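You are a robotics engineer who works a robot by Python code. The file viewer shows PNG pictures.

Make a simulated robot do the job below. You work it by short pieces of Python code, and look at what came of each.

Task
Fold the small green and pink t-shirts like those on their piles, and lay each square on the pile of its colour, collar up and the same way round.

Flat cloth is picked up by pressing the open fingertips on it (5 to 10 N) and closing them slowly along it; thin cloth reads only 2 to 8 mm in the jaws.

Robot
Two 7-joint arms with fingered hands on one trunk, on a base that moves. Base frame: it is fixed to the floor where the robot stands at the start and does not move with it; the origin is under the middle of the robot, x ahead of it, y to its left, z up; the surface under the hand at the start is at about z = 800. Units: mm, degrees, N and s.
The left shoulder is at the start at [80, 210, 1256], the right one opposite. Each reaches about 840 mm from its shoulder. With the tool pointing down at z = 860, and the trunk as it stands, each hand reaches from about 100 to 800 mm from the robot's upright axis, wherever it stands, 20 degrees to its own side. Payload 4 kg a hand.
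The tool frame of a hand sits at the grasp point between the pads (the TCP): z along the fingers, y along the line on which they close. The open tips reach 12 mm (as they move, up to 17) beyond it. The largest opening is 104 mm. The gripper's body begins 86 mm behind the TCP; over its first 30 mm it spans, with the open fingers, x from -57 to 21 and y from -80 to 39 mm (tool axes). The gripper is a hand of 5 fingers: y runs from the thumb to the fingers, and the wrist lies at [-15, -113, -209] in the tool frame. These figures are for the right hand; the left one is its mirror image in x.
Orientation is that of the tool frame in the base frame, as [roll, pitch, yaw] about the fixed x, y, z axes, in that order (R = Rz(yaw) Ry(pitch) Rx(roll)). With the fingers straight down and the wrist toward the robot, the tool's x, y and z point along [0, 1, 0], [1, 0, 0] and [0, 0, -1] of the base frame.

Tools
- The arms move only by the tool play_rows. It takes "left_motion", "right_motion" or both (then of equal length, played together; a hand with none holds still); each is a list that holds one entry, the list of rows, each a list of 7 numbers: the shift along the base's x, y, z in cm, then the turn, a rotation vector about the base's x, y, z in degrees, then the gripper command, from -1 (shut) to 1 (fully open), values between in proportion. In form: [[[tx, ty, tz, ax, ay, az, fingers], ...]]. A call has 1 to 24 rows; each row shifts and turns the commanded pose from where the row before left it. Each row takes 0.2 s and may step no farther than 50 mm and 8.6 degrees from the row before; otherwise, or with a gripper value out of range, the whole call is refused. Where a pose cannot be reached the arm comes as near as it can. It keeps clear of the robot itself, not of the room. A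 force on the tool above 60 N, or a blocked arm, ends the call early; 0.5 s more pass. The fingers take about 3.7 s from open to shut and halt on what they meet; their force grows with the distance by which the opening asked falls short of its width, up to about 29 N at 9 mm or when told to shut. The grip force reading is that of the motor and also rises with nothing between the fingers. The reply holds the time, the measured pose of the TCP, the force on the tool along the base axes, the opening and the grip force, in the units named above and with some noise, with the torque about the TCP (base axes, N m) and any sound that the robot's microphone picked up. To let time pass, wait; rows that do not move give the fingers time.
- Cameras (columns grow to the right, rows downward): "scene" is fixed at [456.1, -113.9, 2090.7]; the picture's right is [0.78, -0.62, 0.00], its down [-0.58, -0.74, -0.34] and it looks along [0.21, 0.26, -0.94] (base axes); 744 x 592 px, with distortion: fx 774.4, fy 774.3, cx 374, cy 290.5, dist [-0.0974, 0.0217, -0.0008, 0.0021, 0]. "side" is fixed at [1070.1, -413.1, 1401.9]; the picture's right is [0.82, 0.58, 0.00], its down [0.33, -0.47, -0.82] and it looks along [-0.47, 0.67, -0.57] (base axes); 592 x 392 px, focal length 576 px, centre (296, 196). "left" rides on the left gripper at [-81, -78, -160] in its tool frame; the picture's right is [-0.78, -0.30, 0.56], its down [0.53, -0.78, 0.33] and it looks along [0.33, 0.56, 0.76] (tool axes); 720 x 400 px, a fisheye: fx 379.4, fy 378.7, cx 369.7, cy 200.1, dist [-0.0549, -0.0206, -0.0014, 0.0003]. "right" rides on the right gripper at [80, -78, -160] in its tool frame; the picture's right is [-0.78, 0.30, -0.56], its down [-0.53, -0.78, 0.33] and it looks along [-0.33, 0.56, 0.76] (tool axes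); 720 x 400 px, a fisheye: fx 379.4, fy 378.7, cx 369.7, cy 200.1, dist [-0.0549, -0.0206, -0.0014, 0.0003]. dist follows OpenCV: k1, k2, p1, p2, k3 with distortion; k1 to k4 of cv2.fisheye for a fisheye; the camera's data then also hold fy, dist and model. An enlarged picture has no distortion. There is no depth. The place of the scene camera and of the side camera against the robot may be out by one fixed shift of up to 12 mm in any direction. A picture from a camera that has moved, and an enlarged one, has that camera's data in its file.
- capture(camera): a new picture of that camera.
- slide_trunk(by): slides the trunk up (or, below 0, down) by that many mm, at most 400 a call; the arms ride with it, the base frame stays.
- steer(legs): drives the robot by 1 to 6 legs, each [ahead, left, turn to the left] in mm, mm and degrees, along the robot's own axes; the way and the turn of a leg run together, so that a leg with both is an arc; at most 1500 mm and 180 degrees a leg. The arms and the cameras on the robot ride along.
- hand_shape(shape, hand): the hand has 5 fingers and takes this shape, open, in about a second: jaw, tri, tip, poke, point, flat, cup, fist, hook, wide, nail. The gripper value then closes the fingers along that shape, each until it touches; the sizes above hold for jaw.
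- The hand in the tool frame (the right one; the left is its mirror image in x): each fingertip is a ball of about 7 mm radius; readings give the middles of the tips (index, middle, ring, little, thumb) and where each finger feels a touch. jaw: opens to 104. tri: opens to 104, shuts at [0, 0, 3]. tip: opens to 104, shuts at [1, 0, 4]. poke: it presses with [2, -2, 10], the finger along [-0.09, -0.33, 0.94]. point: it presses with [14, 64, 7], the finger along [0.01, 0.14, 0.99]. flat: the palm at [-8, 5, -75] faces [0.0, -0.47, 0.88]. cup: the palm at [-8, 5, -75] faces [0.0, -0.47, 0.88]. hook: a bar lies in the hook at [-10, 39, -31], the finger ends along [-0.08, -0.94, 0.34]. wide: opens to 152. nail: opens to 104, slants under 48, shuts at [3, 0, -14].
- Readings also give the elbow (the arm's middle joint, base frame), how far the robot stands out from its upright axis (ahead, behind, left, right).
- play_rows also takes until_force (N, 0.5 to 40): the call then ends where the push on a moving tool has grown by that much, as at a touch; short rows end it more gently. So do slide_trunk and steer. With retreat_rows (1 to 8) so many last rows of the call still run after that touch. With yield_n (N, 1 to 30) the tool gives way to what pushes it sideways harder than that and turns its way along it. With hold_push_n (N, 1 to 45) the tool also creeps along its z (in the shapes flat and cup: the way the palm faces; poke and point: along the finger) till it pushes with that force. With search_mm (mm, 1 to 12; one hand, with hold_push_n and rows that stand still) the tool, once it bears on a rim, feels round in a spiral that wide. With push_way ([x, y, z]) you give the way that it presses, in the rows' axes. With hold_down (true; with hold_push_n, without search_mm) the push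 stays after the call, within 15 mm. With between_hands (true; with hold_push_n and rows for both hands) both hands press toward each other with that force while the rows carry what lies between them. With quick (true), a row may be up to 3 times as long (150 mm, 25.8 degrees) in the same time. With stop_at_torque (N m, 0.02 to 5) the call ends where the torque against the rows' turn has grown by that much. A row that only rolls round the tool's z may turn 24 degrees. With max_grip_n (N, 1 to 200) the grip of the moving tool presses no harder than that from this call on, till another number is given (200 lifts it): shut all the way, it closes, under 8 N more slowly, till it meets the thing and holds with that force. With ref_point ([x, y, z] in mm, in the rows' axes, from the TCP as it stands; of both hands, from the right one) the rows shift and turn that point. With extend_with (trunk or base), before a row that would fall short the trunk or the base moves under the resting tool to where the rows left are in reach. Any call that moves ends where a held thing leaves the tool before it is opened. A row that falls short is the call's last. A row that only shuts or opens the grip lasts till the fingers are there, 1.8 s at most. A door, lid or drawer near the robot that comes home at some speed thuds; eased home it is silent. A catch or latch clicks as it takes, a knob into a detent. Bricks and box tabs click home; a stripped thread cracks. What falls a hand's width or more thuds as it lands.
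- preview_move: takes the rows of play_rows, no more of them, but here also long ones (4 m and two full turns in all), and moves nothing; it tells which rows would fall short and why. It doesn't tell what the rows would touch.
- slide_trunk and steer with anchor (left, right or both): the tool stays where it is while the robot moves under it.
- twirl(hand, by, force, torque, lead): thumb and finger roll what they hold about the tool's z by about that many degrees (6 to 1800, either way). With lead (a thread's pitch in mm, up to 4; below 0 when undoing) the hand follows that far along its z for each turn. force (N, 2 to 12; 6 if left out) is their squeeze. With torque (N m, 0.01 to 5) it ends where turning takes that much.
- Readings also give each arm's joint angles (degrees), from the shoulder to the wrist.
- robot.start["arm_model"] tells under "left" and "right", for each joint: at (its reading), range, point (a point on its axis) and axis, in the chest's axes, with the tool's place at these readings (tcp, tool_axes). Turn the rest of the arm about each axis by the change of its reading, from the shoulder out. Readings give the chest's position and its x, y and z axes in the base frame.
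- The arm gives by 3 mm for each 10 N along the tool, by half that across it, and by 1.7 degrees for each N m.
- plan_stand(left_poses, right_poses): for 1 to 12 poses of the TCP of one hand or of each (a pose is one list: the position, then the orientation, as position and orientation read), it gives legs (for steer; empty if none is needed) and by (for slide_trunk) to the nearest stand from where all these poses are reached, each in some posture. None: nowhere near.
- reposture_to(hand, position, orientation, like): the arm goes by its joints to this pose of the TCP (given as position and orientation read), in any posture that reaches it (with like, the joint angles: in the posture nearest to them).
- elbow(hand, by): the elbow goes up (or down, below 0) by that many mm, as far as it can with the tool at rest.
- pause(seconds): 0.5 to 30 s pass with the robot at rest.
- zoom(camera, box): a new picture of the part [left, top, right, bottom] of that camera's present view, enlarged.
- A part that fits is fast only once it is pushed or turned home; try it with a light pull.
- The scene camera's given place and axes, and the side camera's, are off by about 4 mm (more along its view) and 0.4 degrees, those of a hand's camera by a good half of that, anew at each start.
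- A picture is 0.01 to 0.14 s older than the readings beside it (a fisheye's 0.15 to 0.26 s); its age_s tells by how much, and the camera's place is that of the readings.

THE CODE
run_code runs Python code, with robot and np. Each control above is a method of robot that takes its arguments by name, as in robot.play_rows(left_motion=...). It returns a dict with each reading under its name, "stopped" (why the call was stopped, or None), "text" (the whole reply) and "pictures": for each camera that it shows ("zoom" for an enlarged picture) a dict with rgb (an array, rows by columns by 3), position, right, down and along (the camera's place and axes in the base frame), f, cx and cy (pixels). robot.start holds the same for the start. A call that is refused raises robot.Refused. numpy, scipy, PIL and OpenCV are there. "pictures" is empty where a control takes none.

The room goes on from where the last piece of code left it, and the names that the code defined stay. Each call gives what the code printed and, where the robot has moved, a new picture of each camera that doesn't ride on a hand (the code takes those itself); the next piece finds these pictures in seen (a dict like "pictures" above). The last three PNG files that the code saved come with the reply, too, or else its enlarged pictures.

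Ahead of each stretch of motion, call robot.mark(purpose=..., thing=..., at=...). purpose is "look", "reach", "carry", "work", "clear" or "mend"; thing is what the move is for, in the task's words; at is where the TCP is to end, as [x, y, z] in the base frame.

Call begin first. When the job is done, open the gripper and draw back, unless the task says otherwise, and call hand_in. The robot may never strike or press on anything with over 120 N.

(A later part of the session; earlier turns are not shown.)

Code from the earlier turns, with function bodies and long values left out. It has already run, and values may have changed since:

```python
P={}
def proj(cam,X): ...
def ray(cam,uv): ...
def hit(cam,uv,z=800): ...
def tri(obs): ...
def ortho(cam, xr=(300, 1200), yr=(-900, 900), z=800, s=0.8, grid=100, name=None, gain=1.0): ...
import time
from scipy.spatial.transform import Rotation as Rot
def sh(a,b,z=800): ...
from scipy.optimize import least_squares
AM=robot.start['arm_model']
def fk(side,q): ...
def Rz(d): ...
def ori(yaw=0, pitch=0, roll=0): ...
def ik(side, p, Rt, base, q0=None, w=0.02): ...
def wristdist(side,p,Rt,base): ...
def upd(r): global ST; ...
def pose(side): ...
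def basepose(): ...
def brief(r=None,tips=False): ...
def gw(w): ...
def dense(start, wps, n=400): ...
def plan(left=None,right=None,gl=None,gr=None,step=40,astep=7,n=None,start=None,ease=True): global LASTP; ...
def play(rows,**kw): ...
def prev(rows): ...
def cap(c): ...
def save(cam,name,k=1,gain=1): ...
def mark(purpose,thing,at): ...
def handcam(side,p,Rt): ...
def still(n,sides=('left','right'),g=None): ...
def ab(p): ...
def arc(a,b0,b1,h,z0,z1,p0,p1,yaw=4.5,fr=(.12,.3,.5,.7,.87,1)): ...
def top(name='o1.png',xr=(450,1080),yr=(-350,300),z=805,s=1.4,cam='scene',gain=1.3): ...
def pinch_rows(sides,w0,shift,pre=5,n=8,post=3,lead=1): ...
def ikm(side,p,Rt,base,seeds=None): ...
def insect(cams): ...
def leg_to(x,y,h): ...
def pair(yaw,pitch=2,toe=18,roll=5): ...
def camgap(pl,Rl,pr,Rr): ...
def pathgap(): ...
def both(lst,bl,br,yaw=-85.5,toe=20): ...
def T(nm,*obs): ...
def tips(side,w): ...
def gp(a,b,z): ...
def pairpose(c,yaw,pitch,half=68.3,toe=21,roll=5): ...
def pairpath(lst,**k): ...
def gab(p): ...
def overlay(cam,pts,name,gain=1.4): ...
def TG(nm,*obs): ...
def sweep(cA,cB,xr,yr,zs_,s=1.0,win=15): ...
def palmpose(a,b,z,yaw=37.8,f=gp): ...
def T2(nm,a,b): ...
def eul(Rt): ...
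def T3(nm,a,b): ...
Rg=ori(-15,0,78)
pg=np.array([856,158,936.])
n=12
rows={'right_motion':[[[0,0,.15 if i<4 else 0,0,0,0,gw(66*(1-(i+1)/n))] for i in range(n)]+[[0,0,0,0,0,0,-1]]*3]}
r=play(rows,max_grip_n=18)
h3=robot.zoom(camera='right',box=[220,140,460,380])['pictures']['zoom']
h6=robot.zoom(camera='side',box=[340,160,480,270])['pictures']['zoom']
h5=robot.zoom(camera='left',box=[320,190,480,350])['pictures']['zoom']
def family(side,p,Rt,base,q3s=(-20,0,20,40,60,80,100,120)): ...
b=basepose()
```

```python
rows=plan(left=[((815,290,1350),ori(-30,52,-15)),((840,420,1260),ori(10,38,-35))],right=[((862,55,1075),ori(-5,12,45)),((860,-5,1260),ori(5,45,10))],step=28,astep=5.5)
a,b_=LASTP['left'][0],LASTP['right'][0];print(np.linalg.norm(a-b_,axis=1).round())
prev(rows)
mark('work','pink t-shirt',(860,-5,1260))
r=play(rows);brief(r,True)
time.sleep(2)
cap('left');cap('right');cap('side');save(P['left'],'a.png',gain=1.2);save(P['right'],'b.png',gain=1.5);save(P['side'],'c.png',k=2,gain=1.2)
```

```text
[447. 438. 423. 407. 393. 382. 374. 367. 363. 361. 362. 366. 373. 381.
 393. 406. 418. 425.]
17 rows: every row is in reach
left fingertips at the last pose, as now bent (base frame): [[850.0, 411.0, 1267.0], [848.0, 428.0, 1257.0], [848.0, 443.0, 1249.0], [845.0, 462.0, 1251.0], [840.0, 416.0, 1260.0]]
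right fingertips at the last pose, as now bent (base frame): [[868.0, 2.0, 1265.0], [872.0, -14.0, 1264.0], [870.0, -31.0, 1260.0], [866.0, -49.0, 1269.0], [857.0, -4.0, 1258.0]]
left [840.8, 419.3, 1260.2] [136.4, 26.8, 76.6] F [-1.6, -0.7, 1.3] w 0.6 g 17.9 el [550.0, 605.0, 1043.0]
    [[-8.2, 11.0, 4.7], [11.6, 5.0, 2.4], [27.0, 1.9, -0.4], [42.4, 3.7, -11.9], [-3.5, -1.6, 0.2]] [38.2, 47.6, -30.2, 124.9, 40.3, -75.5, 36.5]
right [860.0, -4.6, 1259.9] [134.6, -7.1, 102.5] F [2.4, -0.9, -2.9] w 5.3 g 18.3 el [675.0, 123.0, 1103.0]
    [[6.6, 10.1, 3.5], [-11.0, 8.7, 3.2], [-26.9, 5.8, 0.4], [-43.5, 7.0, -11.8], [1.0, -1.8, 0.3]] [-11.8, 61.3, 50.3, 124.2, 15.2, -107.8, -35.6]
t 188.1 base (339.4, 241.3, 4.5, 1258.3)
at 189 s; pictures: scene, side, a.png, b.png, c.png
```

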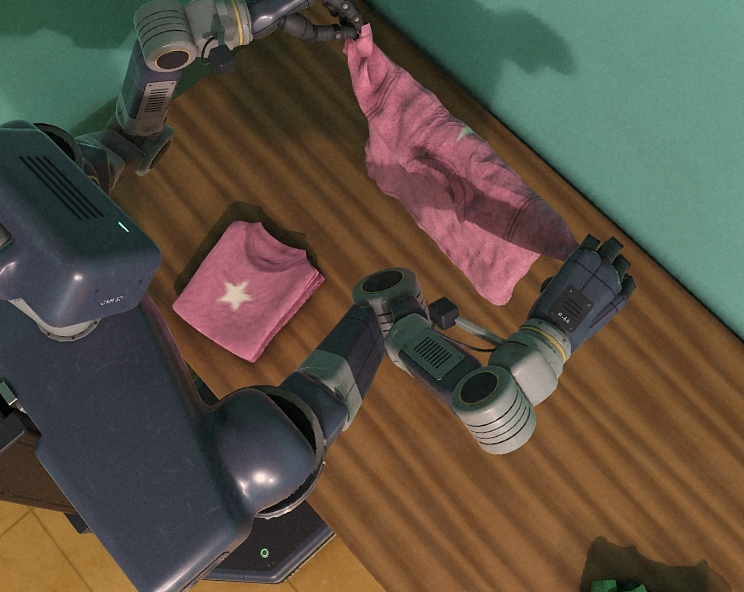

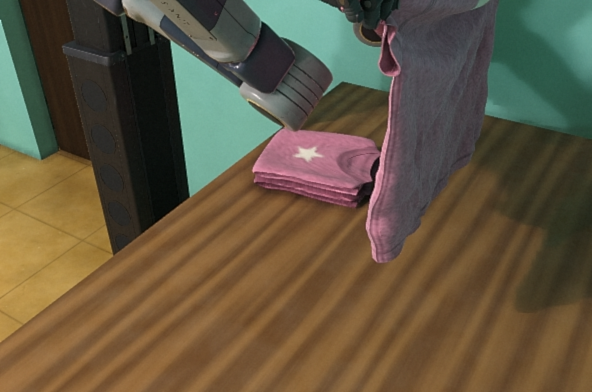

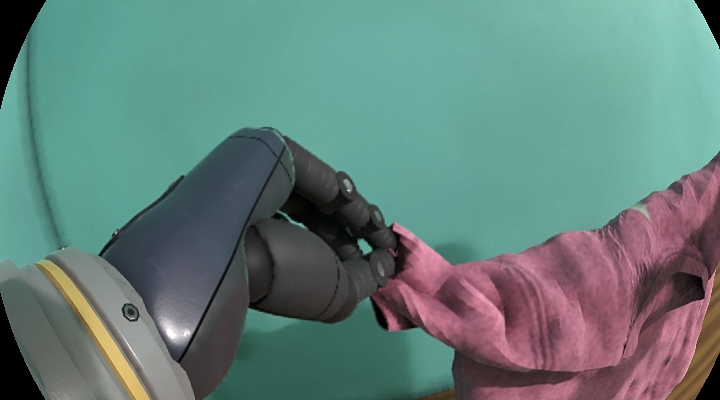

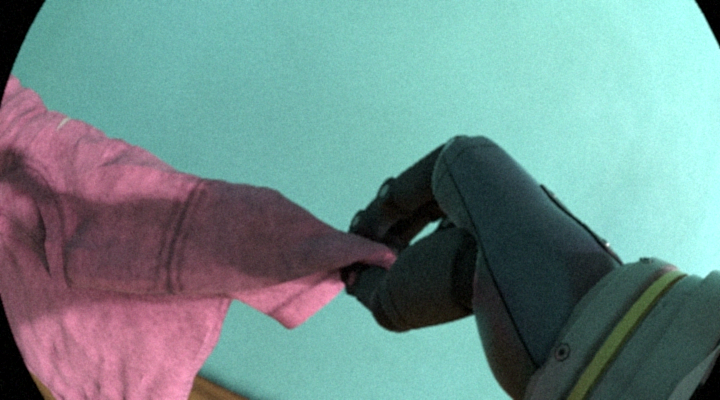

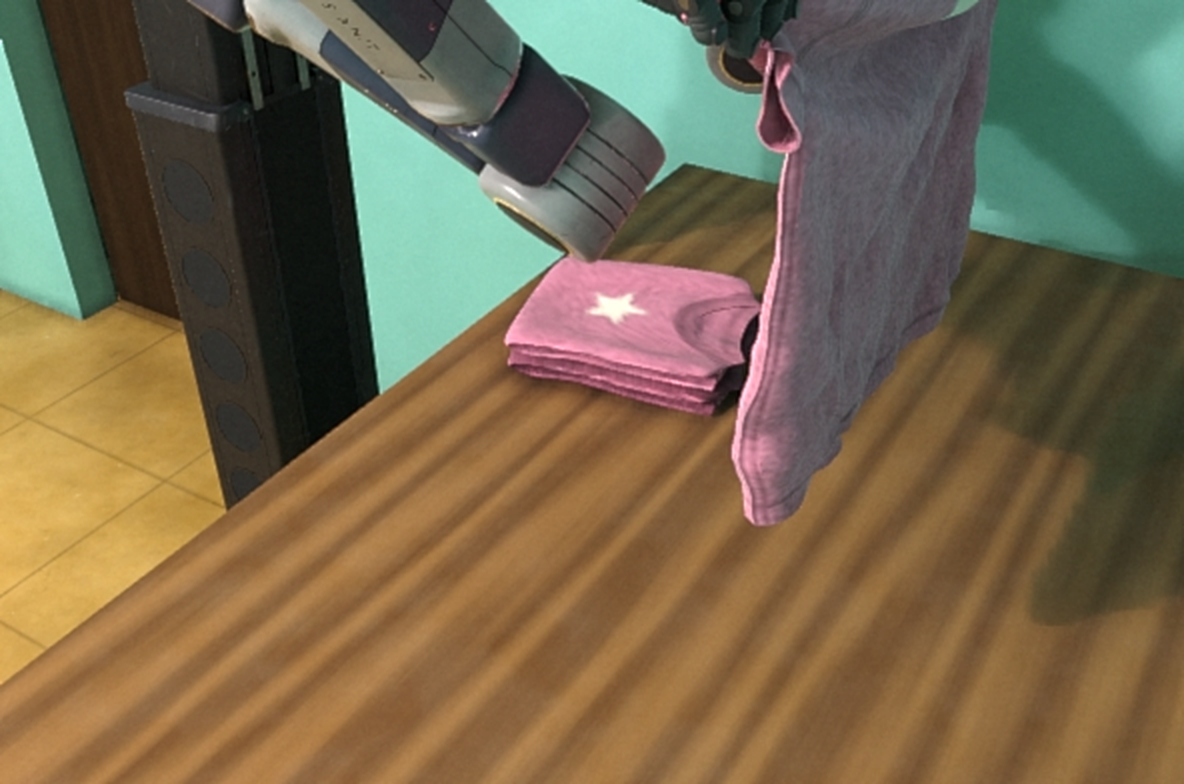

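```python
cap('scene');cap('side')
print(tri([(P['side'],(377,262)),(P['scene'],(503,306))]));print(tri([(P['side'],(472,157)),(P['scene'],(366,172))]))
h1=robot.zoom(camera='scene',box=[320,10,620,320])['pictures']['zoom'];save(h1,'c.png',k=1.5,gain=1.3)
```

```text
(array([851.7,  61.5, 948.9]), [np.float64(1.3788747045716265), np.float64(1.37887470457124)])
(array([841.1, 391.2, 925.8]), [np.float64(5.771519216777931), np.float64(5.771519216778118)])
at 189 s; pictures: c.png
```

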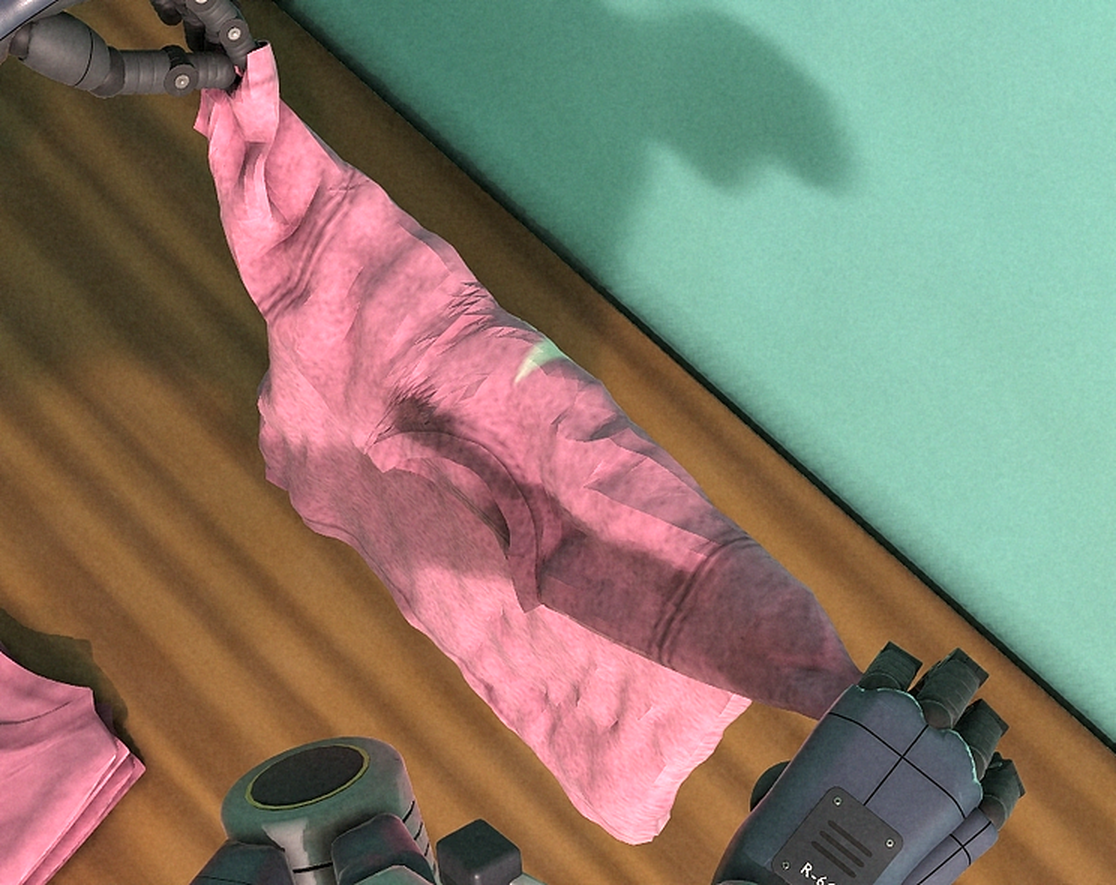

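```python
O2=np.array([510,-15.]);U2=np.array([.9969,.0787]);V2=np.array([-.0787,.9969])
def s2(a,b,z): return np.array([*(O2+a*U2+b*V2),z])
def ab2(p): d=np.asarray(p)[:2]-O2; return np.array([d@U2,d@V2])
cen=(pose('left')[0]+pose('right')[0])/2;b=basepose()
tgt=s2(-10,-12,0)-cen
mark('carry','pink t-shirt',s2(345,205,835))
lg=leg_to(b[0]+tgt[0],b[1]+tgt[1],4.5);print(lg)
r=upd(robot.steer(legs=[lg]));brief(r)
time.sleep(2)
print(ab2(pose('left')[0]),ab2(pose('right')[0]))
def laypath(lst,bl,br):
    return dict(left=[(s2(a,bl,z),ori(yl,pt,rl)) for a,z,pt,yl,rl,yr,rr in lst],right=[(s2(a,br,z),ori(yr,pt,rr)) for a,z,pt,yl,rl,yr,rr in lst])
rows=plan(**laypath([(-5,1150,30,8,-30,5,10),(60,1090,24,6,-26,5,10),(140,1035,18,5,-22,5,10),(210,985,12,5,-18,5,10)],203,-227),step=24)
prev(rows)
```

```text
[-366.79315828656195, -206.9595276361277, 0.0]
left [491.1, 187.5, 1260.3] [136.4, 26.8, 76.8] F [-1.2, -1.6, 0.7] w 0.6 g 17.8 el [200.0, 373.0, 1043.0]
right [511.3, -236.6, 1260.0] [134.7, -7.1, 102.6] F [0.5, -0.5, -0.6] w 5.3 g 17.9 el [326.0, -109.0, 1103.0]
t 192.0 base (-13.3, 10.2, 4.3, 1258.3)
[ -2.9 203.4] [ -16.1 -221. ]
18 rows: every row is in reach
left fingertips at the last pose, as now bent (base frame): [[715.0, 196.0, 985.0], [709.0, 215.0, 981.0], [705.0, 230.0, 977.0], [704.0, 248.0, 984.0], [703.0, 201.0, 985.0]]
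right fingertips at the last pose, as now bent (base frame): [[747.0, -217.0, 984.0], [748.0, -234.0, 982.0], [745.0, -250.0, 980.0], [747.0, -268.0, 991.0], [735.0, -224.0, 985.0]]
at 195 s; pictures: scene, side
```

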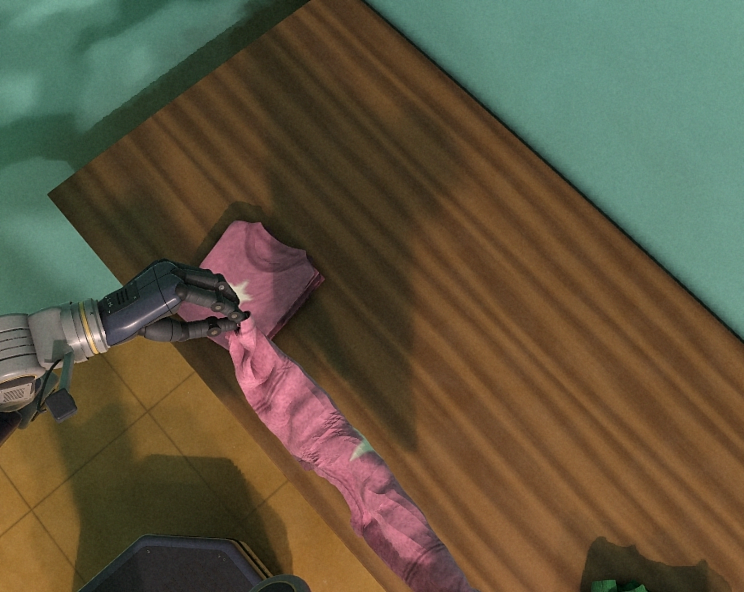

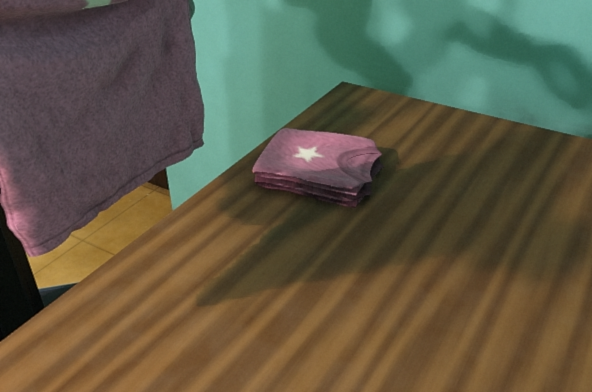

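```python
rows=plan(**laypath([(-8,1140,30,8,-30,5,10),(60,1088,24,6,-26,5,10),(140,1035,18,5,-22,5,10),(222,985,12,5,-18,5,10)],203,-225),step=24)
r=play(rows);brief(r)
cap('scene');top(xr=(420,1050),yr=(-330,330),z=803)
```

```text
left [715.2, 205.1, 985.2] [167.6, 17.4, 91.1] F [-2.7, -0.6, 0.1] w 0.5 g 17.3 el [269.0, 329.0, 1079.0]
right [748.9, -222.2, 984.8] [167.7, -9.9, 97.1] F [-0.9, -1.8, 0.0] w 5.1 g 18.0 el [337.0, -147.0, 1103.0]
t 198.9 base (-13.3, 10.2, 4.3, 1257.7)
at 200 s; pictures: scene, side, o1.png
```

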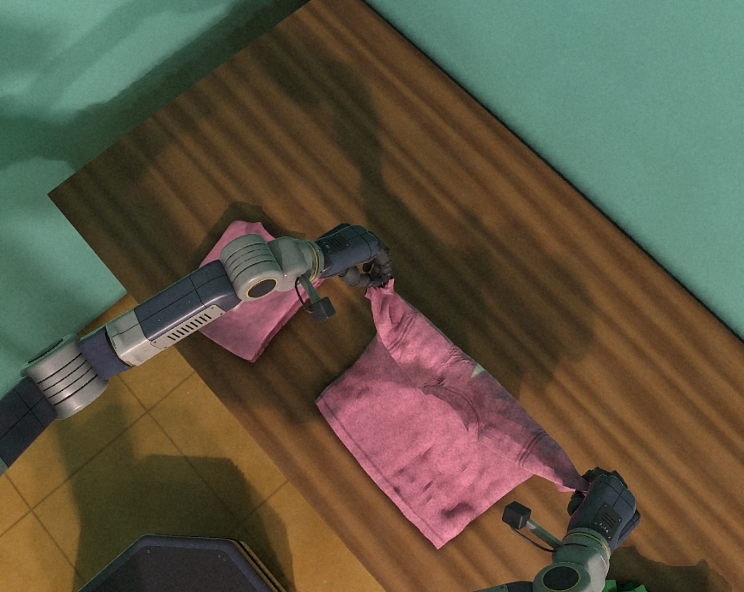

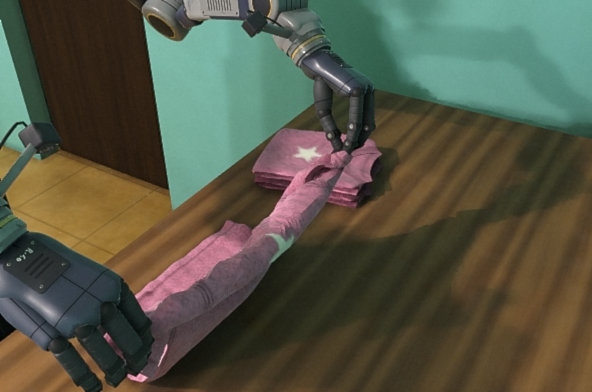

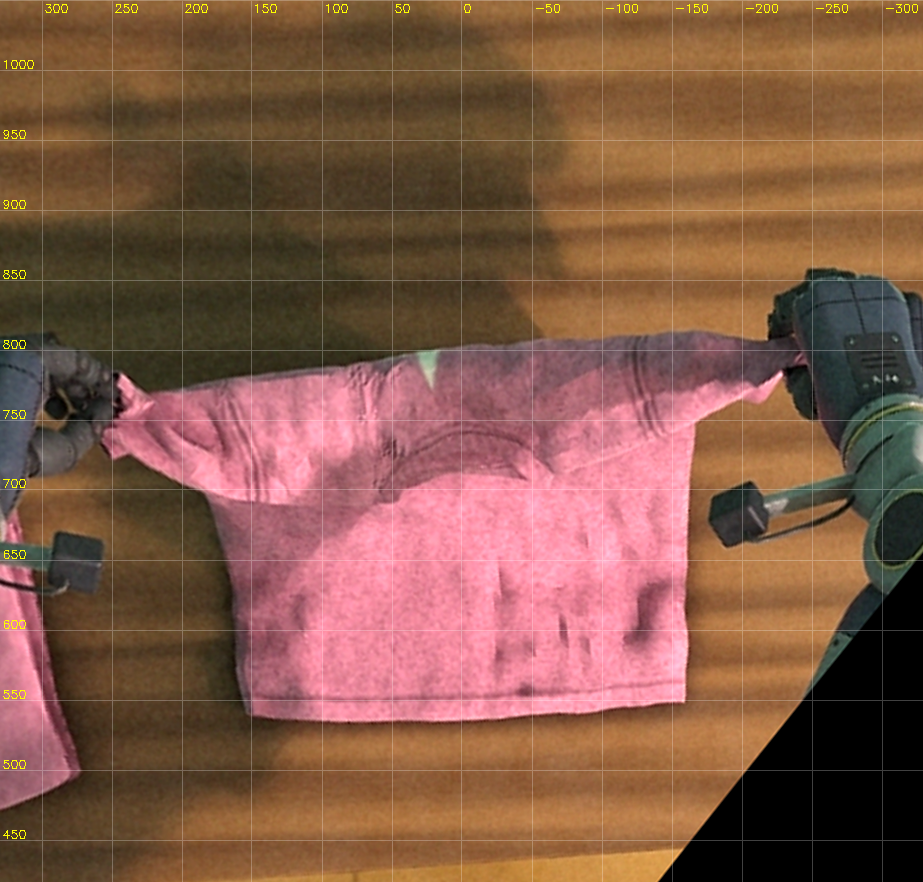

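```python
r=upd(robot.steer(legs=[[280,0,0]],anchor='both'));brief(r)
rows=plan(**laypath([(285,935,0,5,-16,5,10),(335,885,-15,5,-14,5,10),(362,845,-30,5,-12,5,10)],205,-228),step=18)
prev(rows)
if not r['stopped']:
    r=play(rows);brief(r)
cap('scene');top(xr=(420,1050),yr=(-330,330),z=803)
```

```text
left [716.7, 204.8, 984.9] [167.5, 17.4, 91.1] F [-2.1, -1.0, 0.4] w 0.5 g 18.3 el [328.0, 262.0, 958.0]
right [750.3, -222.1, 984.9] [167.7, -9.9, 97.1] F [0.8, 0.8, -0.1] w 5.1 g 17.7 el [448.0, -101.0, 979.0]
t 205.9 base (267.9, 29.8, 4.5, 1258.5)
13 rows: every row is in reach
left fingertips at the last pose, as now bent (base frame): [[863.0, 210.0, 837.0], [856.0, 229.0, 839.0], [851.0, 245.0, 839.0], [856.0, 262.0, 845.0], [854.0, 215.0, 845.0]]
right fingertips at the last pose, as now bent (base frame): [[895.0, -206.0, 837.0], [895.0, -223.0, 837.0], [892.0, -240.0, 838.0], [901.0, -257.0, 845.0], [887.0, -213.0, 846.0]]
left [854.3, 219.1, 843.9] [-149.7, 10.3, 101.2] F [-2.2, -0.1, 1.9] w 0.5 g 17.4 el [551.0, 327.0, 1069.0]
right [888.7, -212.5, 844.4] [-149.6, -8.6, 89.9] F [-1.4, -0.8, -0.7] w 5.1 g 18.4 el [613.0, -153.0, 1092.0]
t 210.1 base (267.8, 29.8, 4.5, 1258.5)
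at 210 s; pictures: scene, side, o1.png
```

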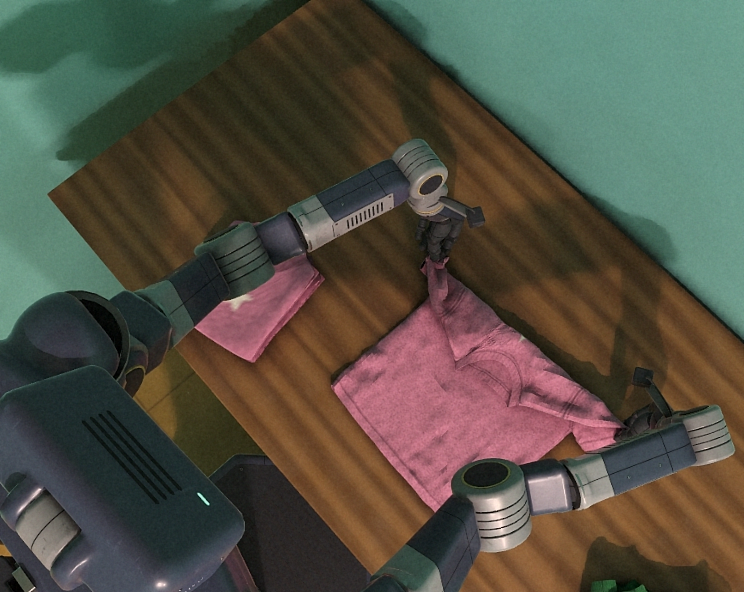

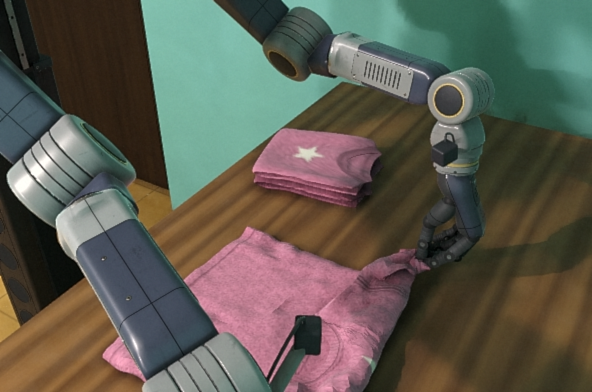

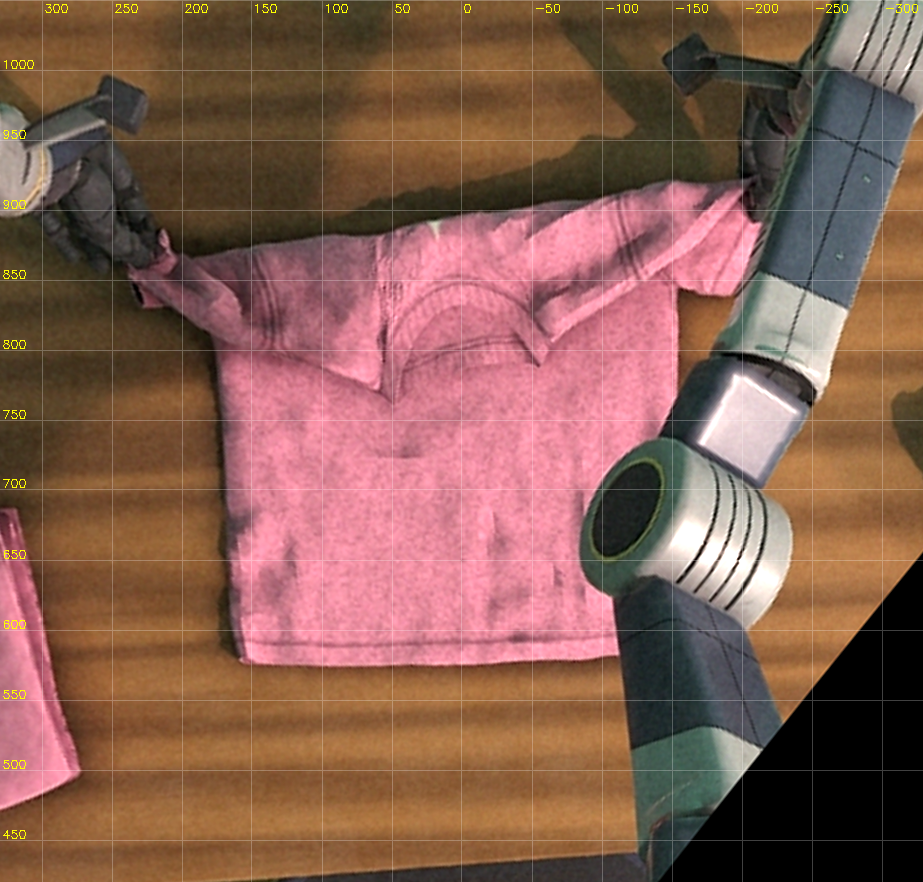

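```python
mark('clear','pink t-shirt',s2(300,120,900))
rows=plan(**laypath([(364,832,-26,5,-12,5,10)],208,-231),n=3)
r=play(rows)
rows=plan(**laypath([(372,838,-20,5,-12,5,10)],212,-235),gl=lambda f:gw(6+38*f),gr=lambda f:gw(8+36*f),n=7,ease=False)
r=play(rows)
A,B=pair(2,15,20,5)
rows=plan(left=[(s2(372,222,885),ori(2,-12,-10)),(s2(200,140,915),A)],right=[(s2(372,-245,885),ori(8,-12,8)),(s2(210,-130,915),B)],gl=gw(46),gr=gw(46),step=30)
r=play(rows);brief(r)
cap('scene');top(xr=(500,1050),yr=(-300,300),z=810,s=1.7)
cap('left');cap('right');save(P['left'],'a.png',gain=1.2);save(P['right'],'b.png',gain=1.5)
```

```text
left [698.2, 140.2, 914.9] [166.2, 0.1, 71.6] F [-0.7, 0.8, 2.0] w 44.3 g 0.0 el [276.0, 202.0, 966.0]
right [729.6, -129.7, 915.1] [166.0, 0.3, 112.2] F [0.0, -2.2, 1.1] w 45.0 g 0.2 el [312.0, -214.0, 964.0]
t 217.2 base (267.8, 29.8, 4.5, 1258.0)
at 217 s; pictures: scene, side, o1.png, a.png, b.png
```

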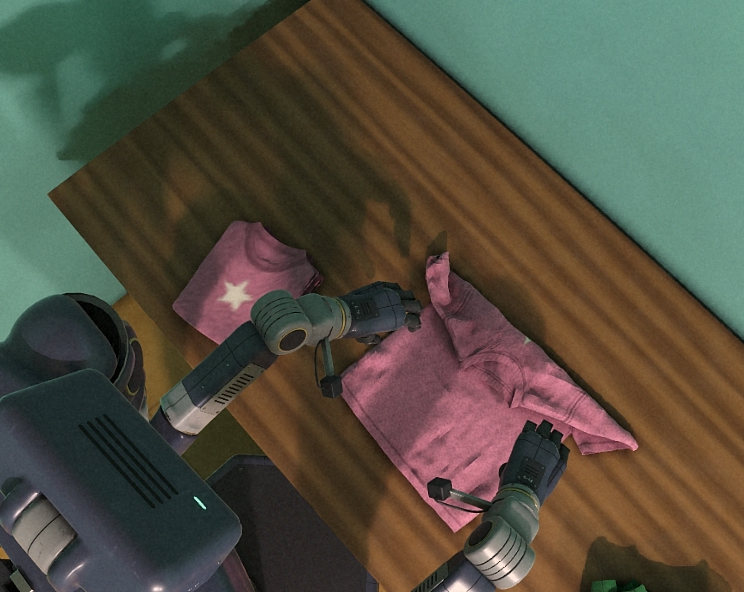

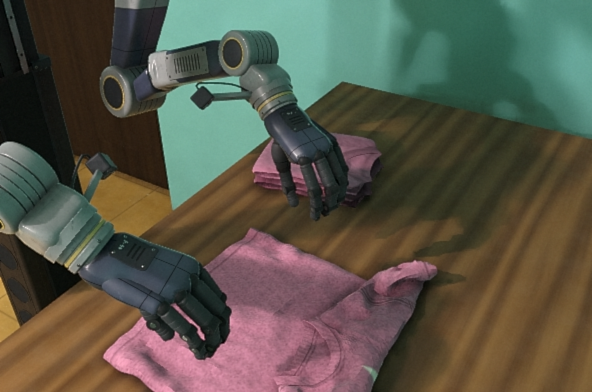

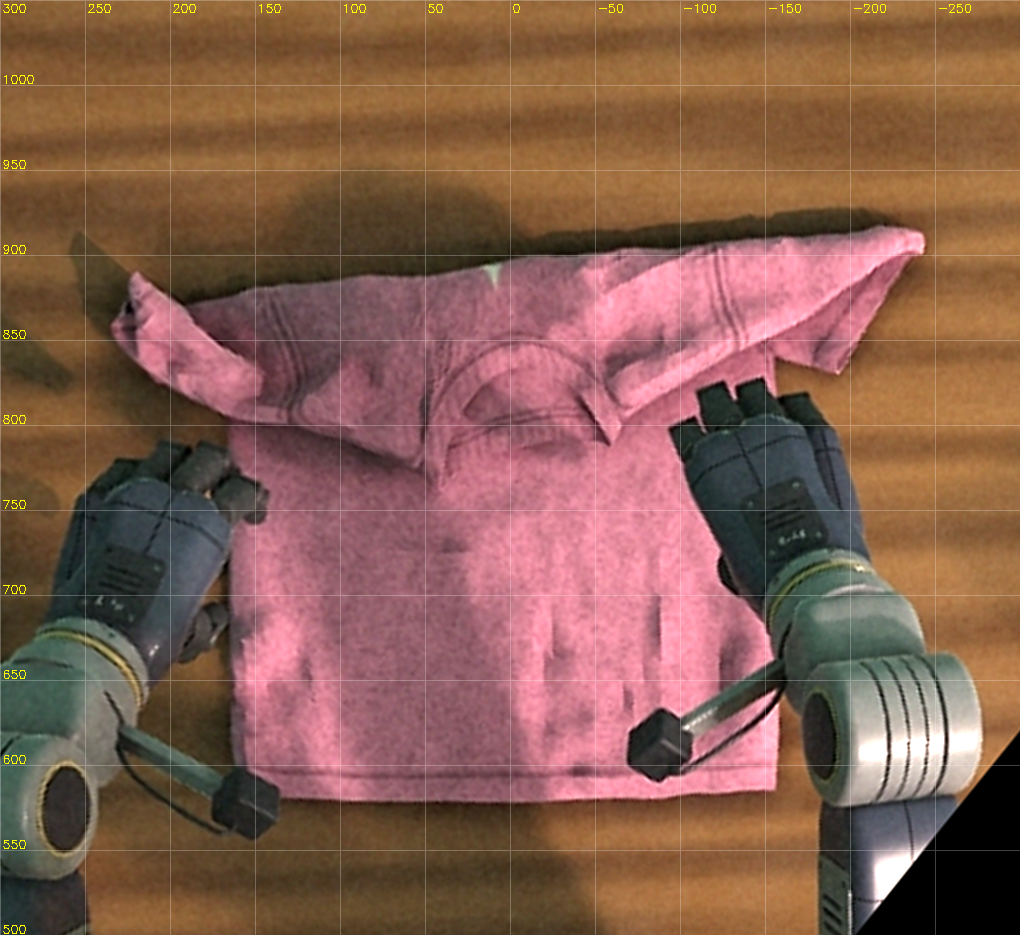

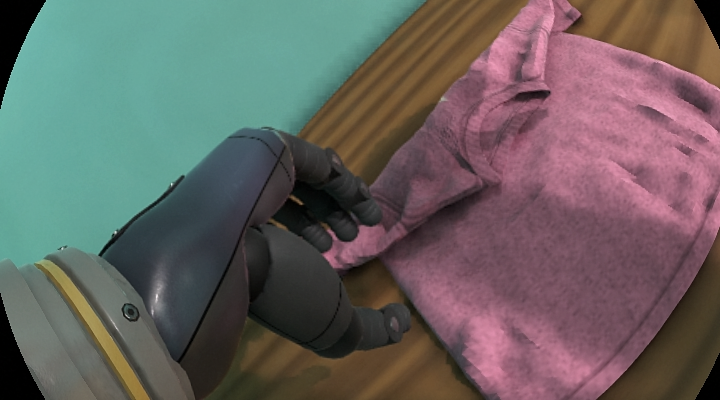

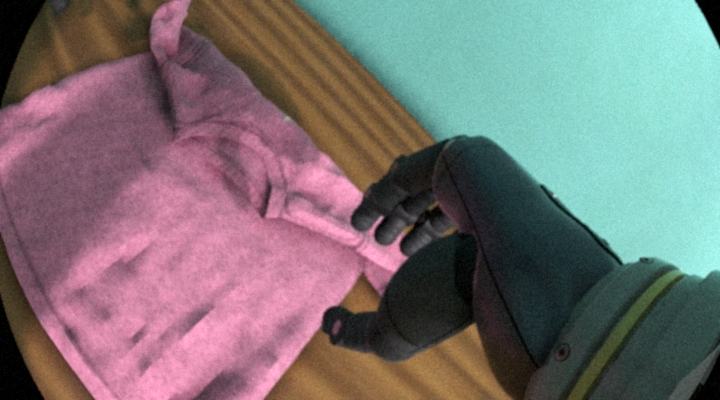

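```python
zl=robot.zoom(camera='left',box=[320,0,600,280])['pictures']['zoom'];save(zl,'a.png',k=1.3,gain=1.5)
zr=robot.zoom(camera='right',box=[120,0,400,280])['pictures']['zoom'];save(zr,'b.png',k=1.3,gain=1.6)
zs=robot.zoom(camera='side',box=[260,240,460,392])['pictures']['zoom'];save(zs,'c.png',k=1.6,gain=1.4)
```

```text
at 217 s; pictures: a.png, b.png, c.png
```

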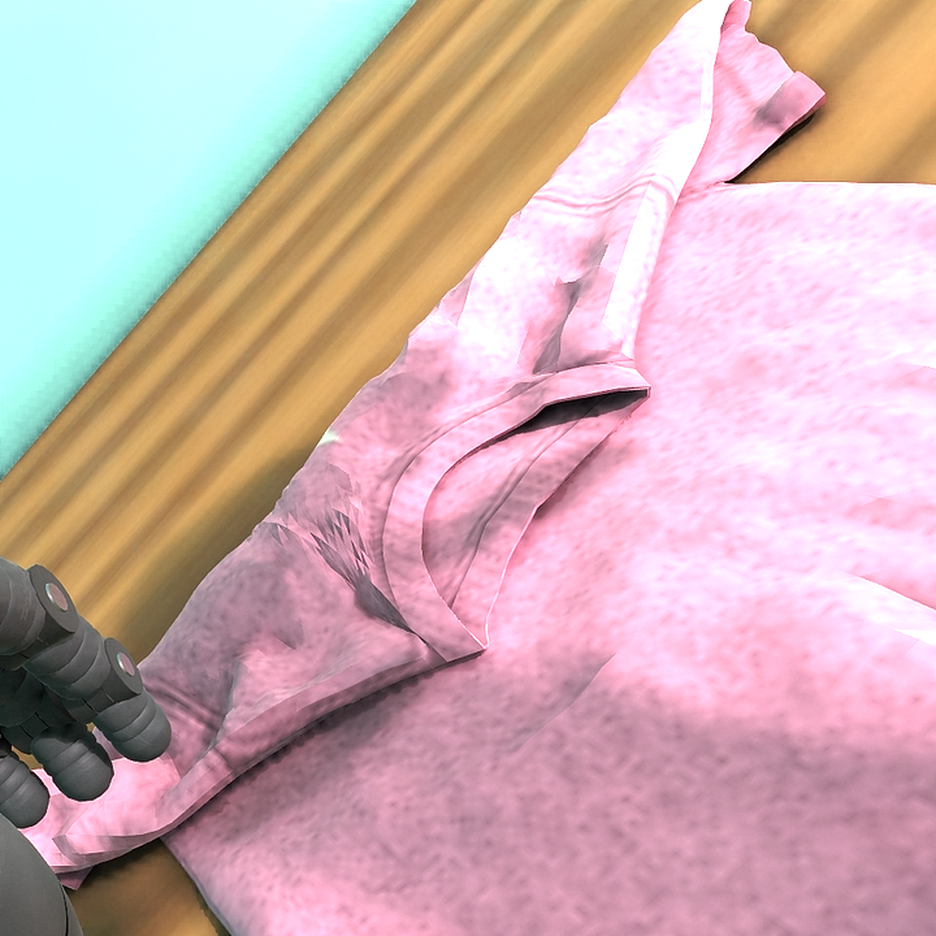

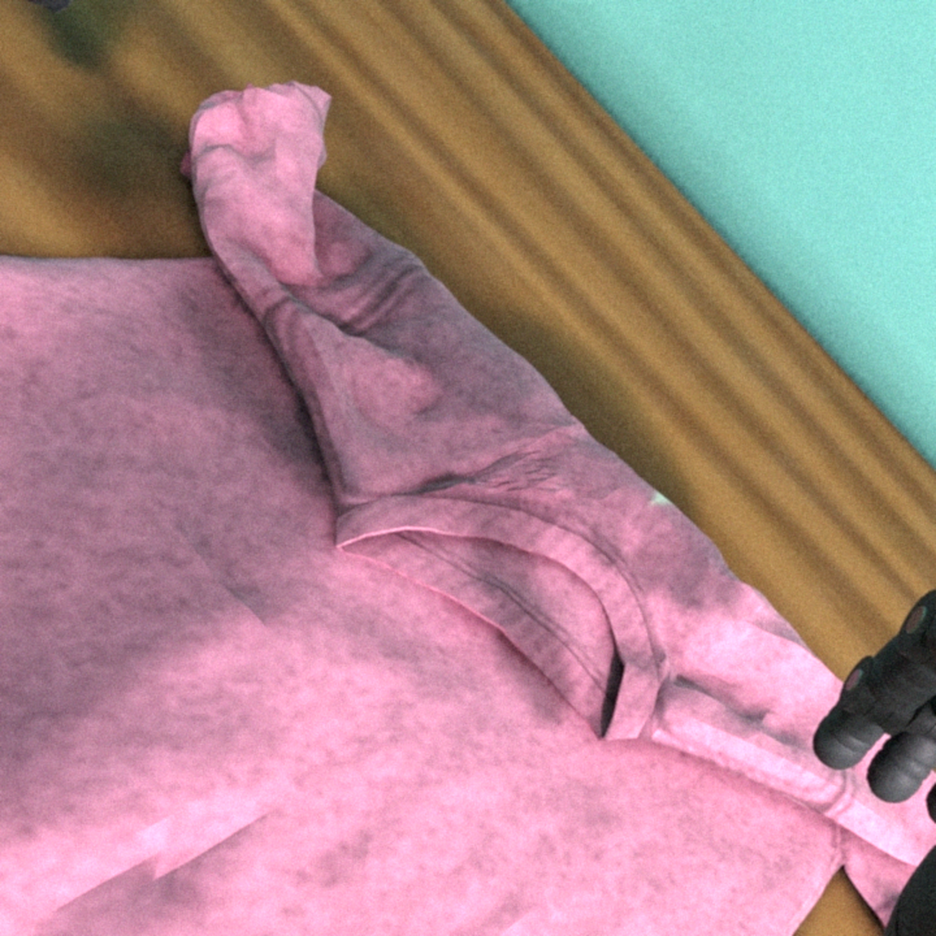

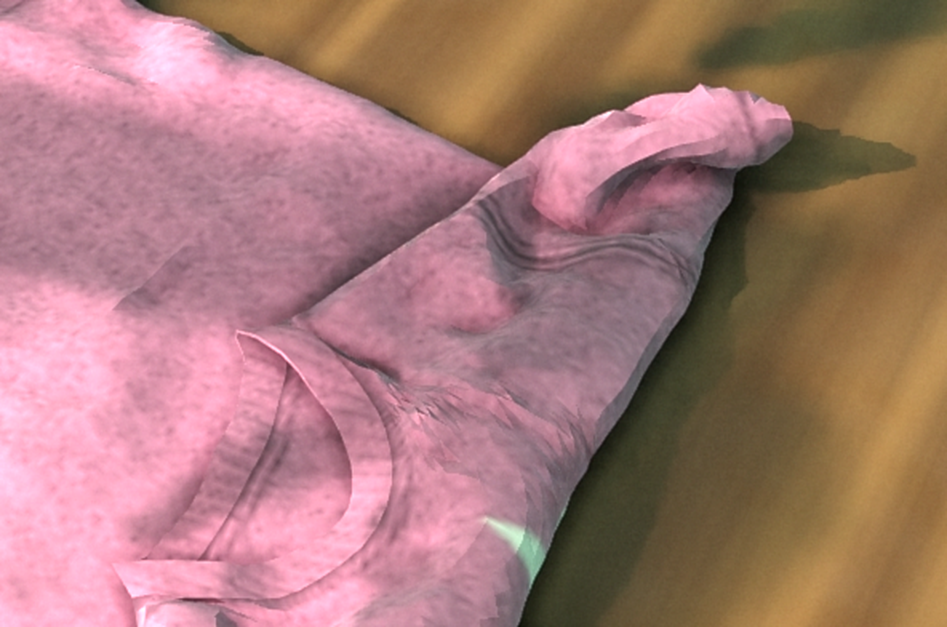

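```python
def T4(nm,l=None,r=None,s=None):
    obs=[(c,(p[0]/k,p[1]/k)) for c,p,k in((zl,l,1.3),(zr,r,1.3),(zs,s,1.6)) if p]
    X,e=tri(obs);print(nm,X.round(),np.round(max(e),1));return X
T4('collarL',(486,652),(338,547),(238,331));T4('collarR',(650,392),(603,739),(115,565))
T4('neckL',(445,660),(340,510),(295,320));T4('neckR',(634,360),(648,738))
T4('shL',(225,772),(268,320),(478,197));T4('shR',(676,198),(835,812))
T4('sleeve tipL',None,(330,97),(790,125));T4('star',(338,440),(652,502),(487,520))
T4('pitR',(727,182),(843,866));T4('body mark',(612,657),(185,540),(190,245))
```

```text
collarL [763.  39. 810.] 6.0
collarR [787. -61. 815.] 4.6
neckL [774.  51. 810.] 6.5
neckR [807. -73. 809.] 2.0
shL [801. 127. 817.] 10.3
shR [ 850. -141.  811.] 0.8
sleeve tipL [880. 208. 836.] 5.0
star [874.   5. 829.] 5.4
pitR [ 846. -160.  801.] 2.0
body mark [724.  40. 827.] 16.7
at 217 s; pictures: none, as the robot has not moved
```

```python
mark('reach','pink t-shirt',(803,82,823))
r=upd(robot.steer(legs=[[85,-20,0]]));brief(r)
Rl=ori(-19,12,-2);Rr=ori(25,12,2)
pl=np.array([801,83,823.5]);pr=np.array([839,-94,823.5])
rows=plan(left=[((795,90,860),Rl),(pl,Rl)],right=[((832,-100,860),Rr),(pr,Rr)],gl=gw(46),gr=gw(46),step=22)
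print(pathgap());prev(rows)
r=play(rows);brief(r)
cap('left');save(P['left'],'c.png',gain=1.1)
n=9;out={}
for s,Rt in(('left',Rl),('right',Rr)):
    d=Rt[:2,1]/np.linalg.norm(Rt[:2,1])*10/10/n
    out[s+'_motion']=[[[float(d[0]),float(d[1]),-.05,0,0,0,gw(46*(1-(i+1)/n))] for i in range(n)]+[[0,0,0,0,0,0,-1]]*3]
r=play(out,max_grip_n=16);brief(r,True)
zl=robot.zoom(camera='left',box=[280,160,500,380])['pictures']['zoom'];zr=robot.zoom(camera='right',box=[250,160,470,380])['pictures']['zoom'];save(zl,'a.png',gain=1.2);save(zr,'b.png',gain=1.5)
```

```text
left [783.0, 126.5, 915.2] [165.9, 0.0, 71.6] F [-0.7, -0.3, 0.3] w 44.3 g 0.0 el [359.0, 186.0, 967.0]
right [814.6, -142.8, 915.4] [166.0, 0.2, 112.2] F [0.6, -0.1, -1.5] w 45.0 g 0.0 el [397.0, -227.0, 965.0]
t 218.9 base (353.2, 15.4, 3.8, 1258.0)
125.98241135265033
7 rows: every row is in reach
left fingertips at the last pose, as now bent (base frame): [[828.0, 68.0, 826.0], [833.0, 84.0, 825.0], [838.0, 100.0, 828.0], [843.0, 114.0, 840.0], [773.0, 93.0, 814.0]]
right fingertips at the last pose, as now bent (base frame): [[864.0, -75.0, 826.0], [872.0, -90.0, 825.0], [878.0, -106.0, 829.0], [884.0, -120.0, 840.0], [813.0, -105.0, 814.0]]
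left [801.0, 83.3, 823.3] [168.0, 2.1, 70.7] F [-1.3, 0.6, 1.4] w 44.3 g 0.1 el [366.0, 200.0, 963.0]
right [839.6, -93.0, 823.7] [168.0, -2.0, 115.5] F [0.6, -0.9, 0.8] w 45.0 g 0.0 el [412.0, -213.0, 961.0]
t 221.3 base (353.1, 15.4, 3.8, 1258.0)
left [810.8, 79.9, 819.5] [168.0, 2.1, 70.7] F [-1.7, 1.0, 2.1] w 0.0 g 15.4 el [380.0, 215.0, 960.0]
    [[-5.8, 5.9, 5.2], [10.9, 2.2, 4.9], [28.3, 0.2, 1.4], [42.2, 0.7, -12.5], [0.2, -7.3, 3.5]] [43.9, -5.3, -61.3, 96.4, 4.3, -45.5, -9.1]
right [848.5, -88.4, 819.4] [168.0, -1.9, 115.5] F [0.2, -2.0, 0.0] w 5.4 g 15.6 el [420.0, -201.0, 959.0]
    [[6.0, 8.8, 3.0], [-10.2, 8.7, 3.1], [-28.0, 5.1, 0.1], [-43.3, 8.3, -12.4], [-0.1, -3.8, 0.6]] [-49.9, -2.8, 49.2, 96.0, 24.0, -49.2, -27.0]
t 224.2 base (353.1, 15.4, 3.8, 1258.0)
at 225 s; pictures: scene, side, c.png, a.png, b.png
```

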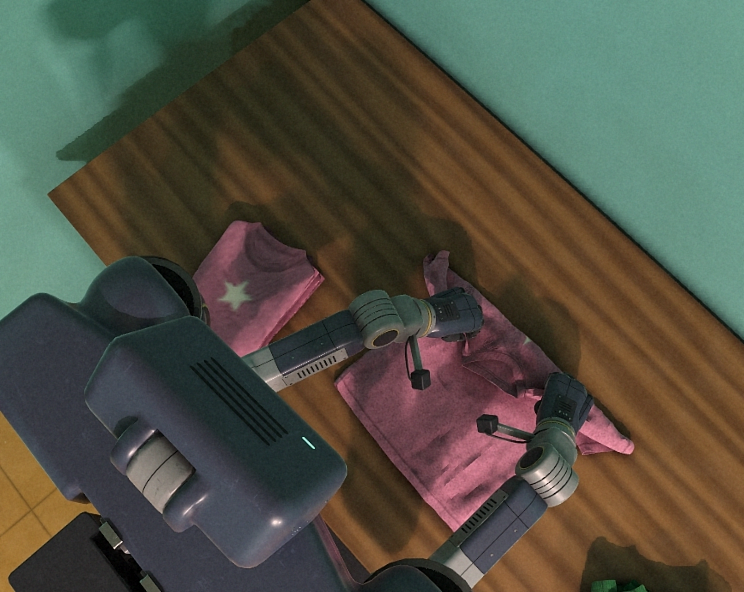

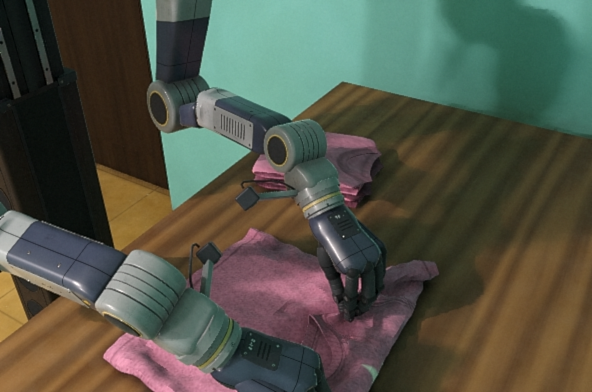

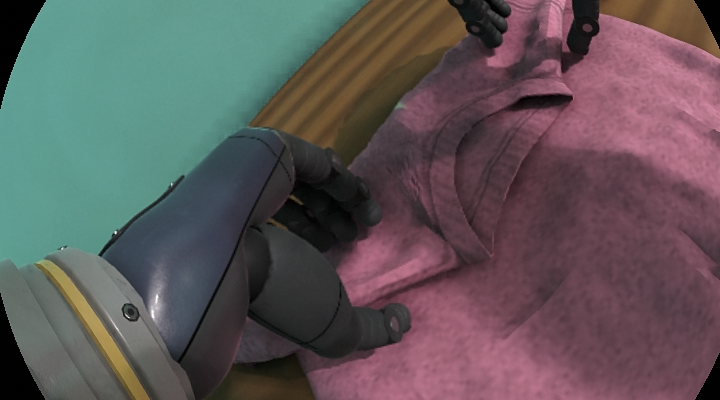

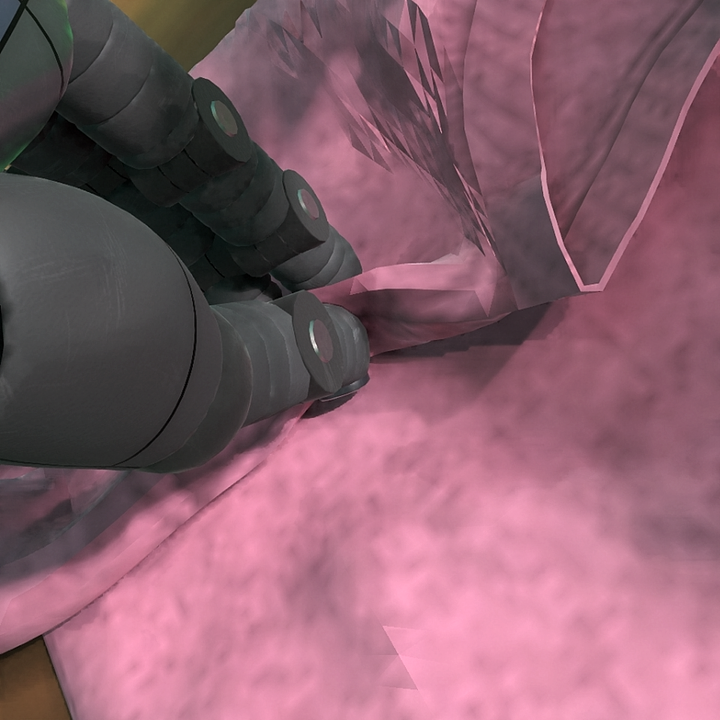

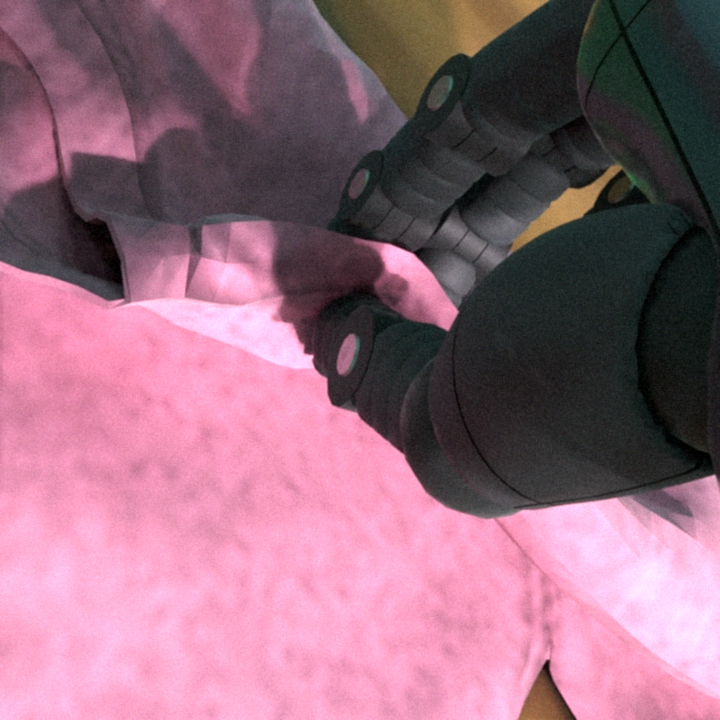

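```python
def arc3(p0,p1,h,o0,o1,fr=(.12,.3,.5,.7,.87,1)):
    w=[];p0=np.asarray(p0,float);p1=np.asarray(p1,float)
    for f in fr:
        th=np.pi*f;g=.7*(1-np.cos(th))/2+.3*f
        p=p0+(p1-p0)*g;p[2]=p0[2]+(p1[2]-p0[2])*f+h*np.sin(th)
        w.append((p,ori(*(np.array(o0)+(np.array(o1)-np.array(o0))*f))))
    return w
rows=plan(left=arc3(pose('left')[0],(985,101,830),58,(-19,12,-2),(-10,-10,-6)),right=arc3(pose('right')[0],(992,-80,830),48,(25,12,2),(15,-10,6)),step=18)
print(pathgap());prev(rows)
mark('work','pink t-shirt',(985,101,830))
r=play(rows);brief(r)
cap('scene');top(xr=(520,1080),yr=(-300,300),z=806,s=1.7)
cap('left');cap('right');save(P['left'],'a.png',gain=1.1);save(P['right'],'b.png',gain=1.4)
```

```text
73.48045578511699
14 rows: every row is in reach
left fingertips at the last pose, as now bent (base frame): [[989.0, 95.0, 824.0], [988.0, 111.0, 823.0], [989.0, 128.0, 825.0], [995.0, 143.0, 837.0], [977.0, 102.0, 827.0]]
right fingertips at the last pose, as now bent (base frame): [[999.0, -72.0, 825.0], [1003.0, -88.0, 824.0], [1004.0, -106.0, 826.0], [1011.0, -121.0, 835.0], [989.0, -81.0, 829.0]]
left [985.7, 100.4, 829.5] [-170.1, 5.8, 80.8] F [-0.3, -0.3, -0.4] w 0.0 g 15.7 el [643.0, 280.0, 1065.0]
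right [992.0, -79.5, 828.9] [-170.1, -5.8, 104.1] F [-0.6, -0.3, 0.1] w 2.7 g 16.2 el [628.0, -82.0, 1042.0]
t 227.9 base (353.1, 15.4, 3.8, 1258.2)
at 228 s; pictures: scene, side, o1.png, a.png, b.png
```

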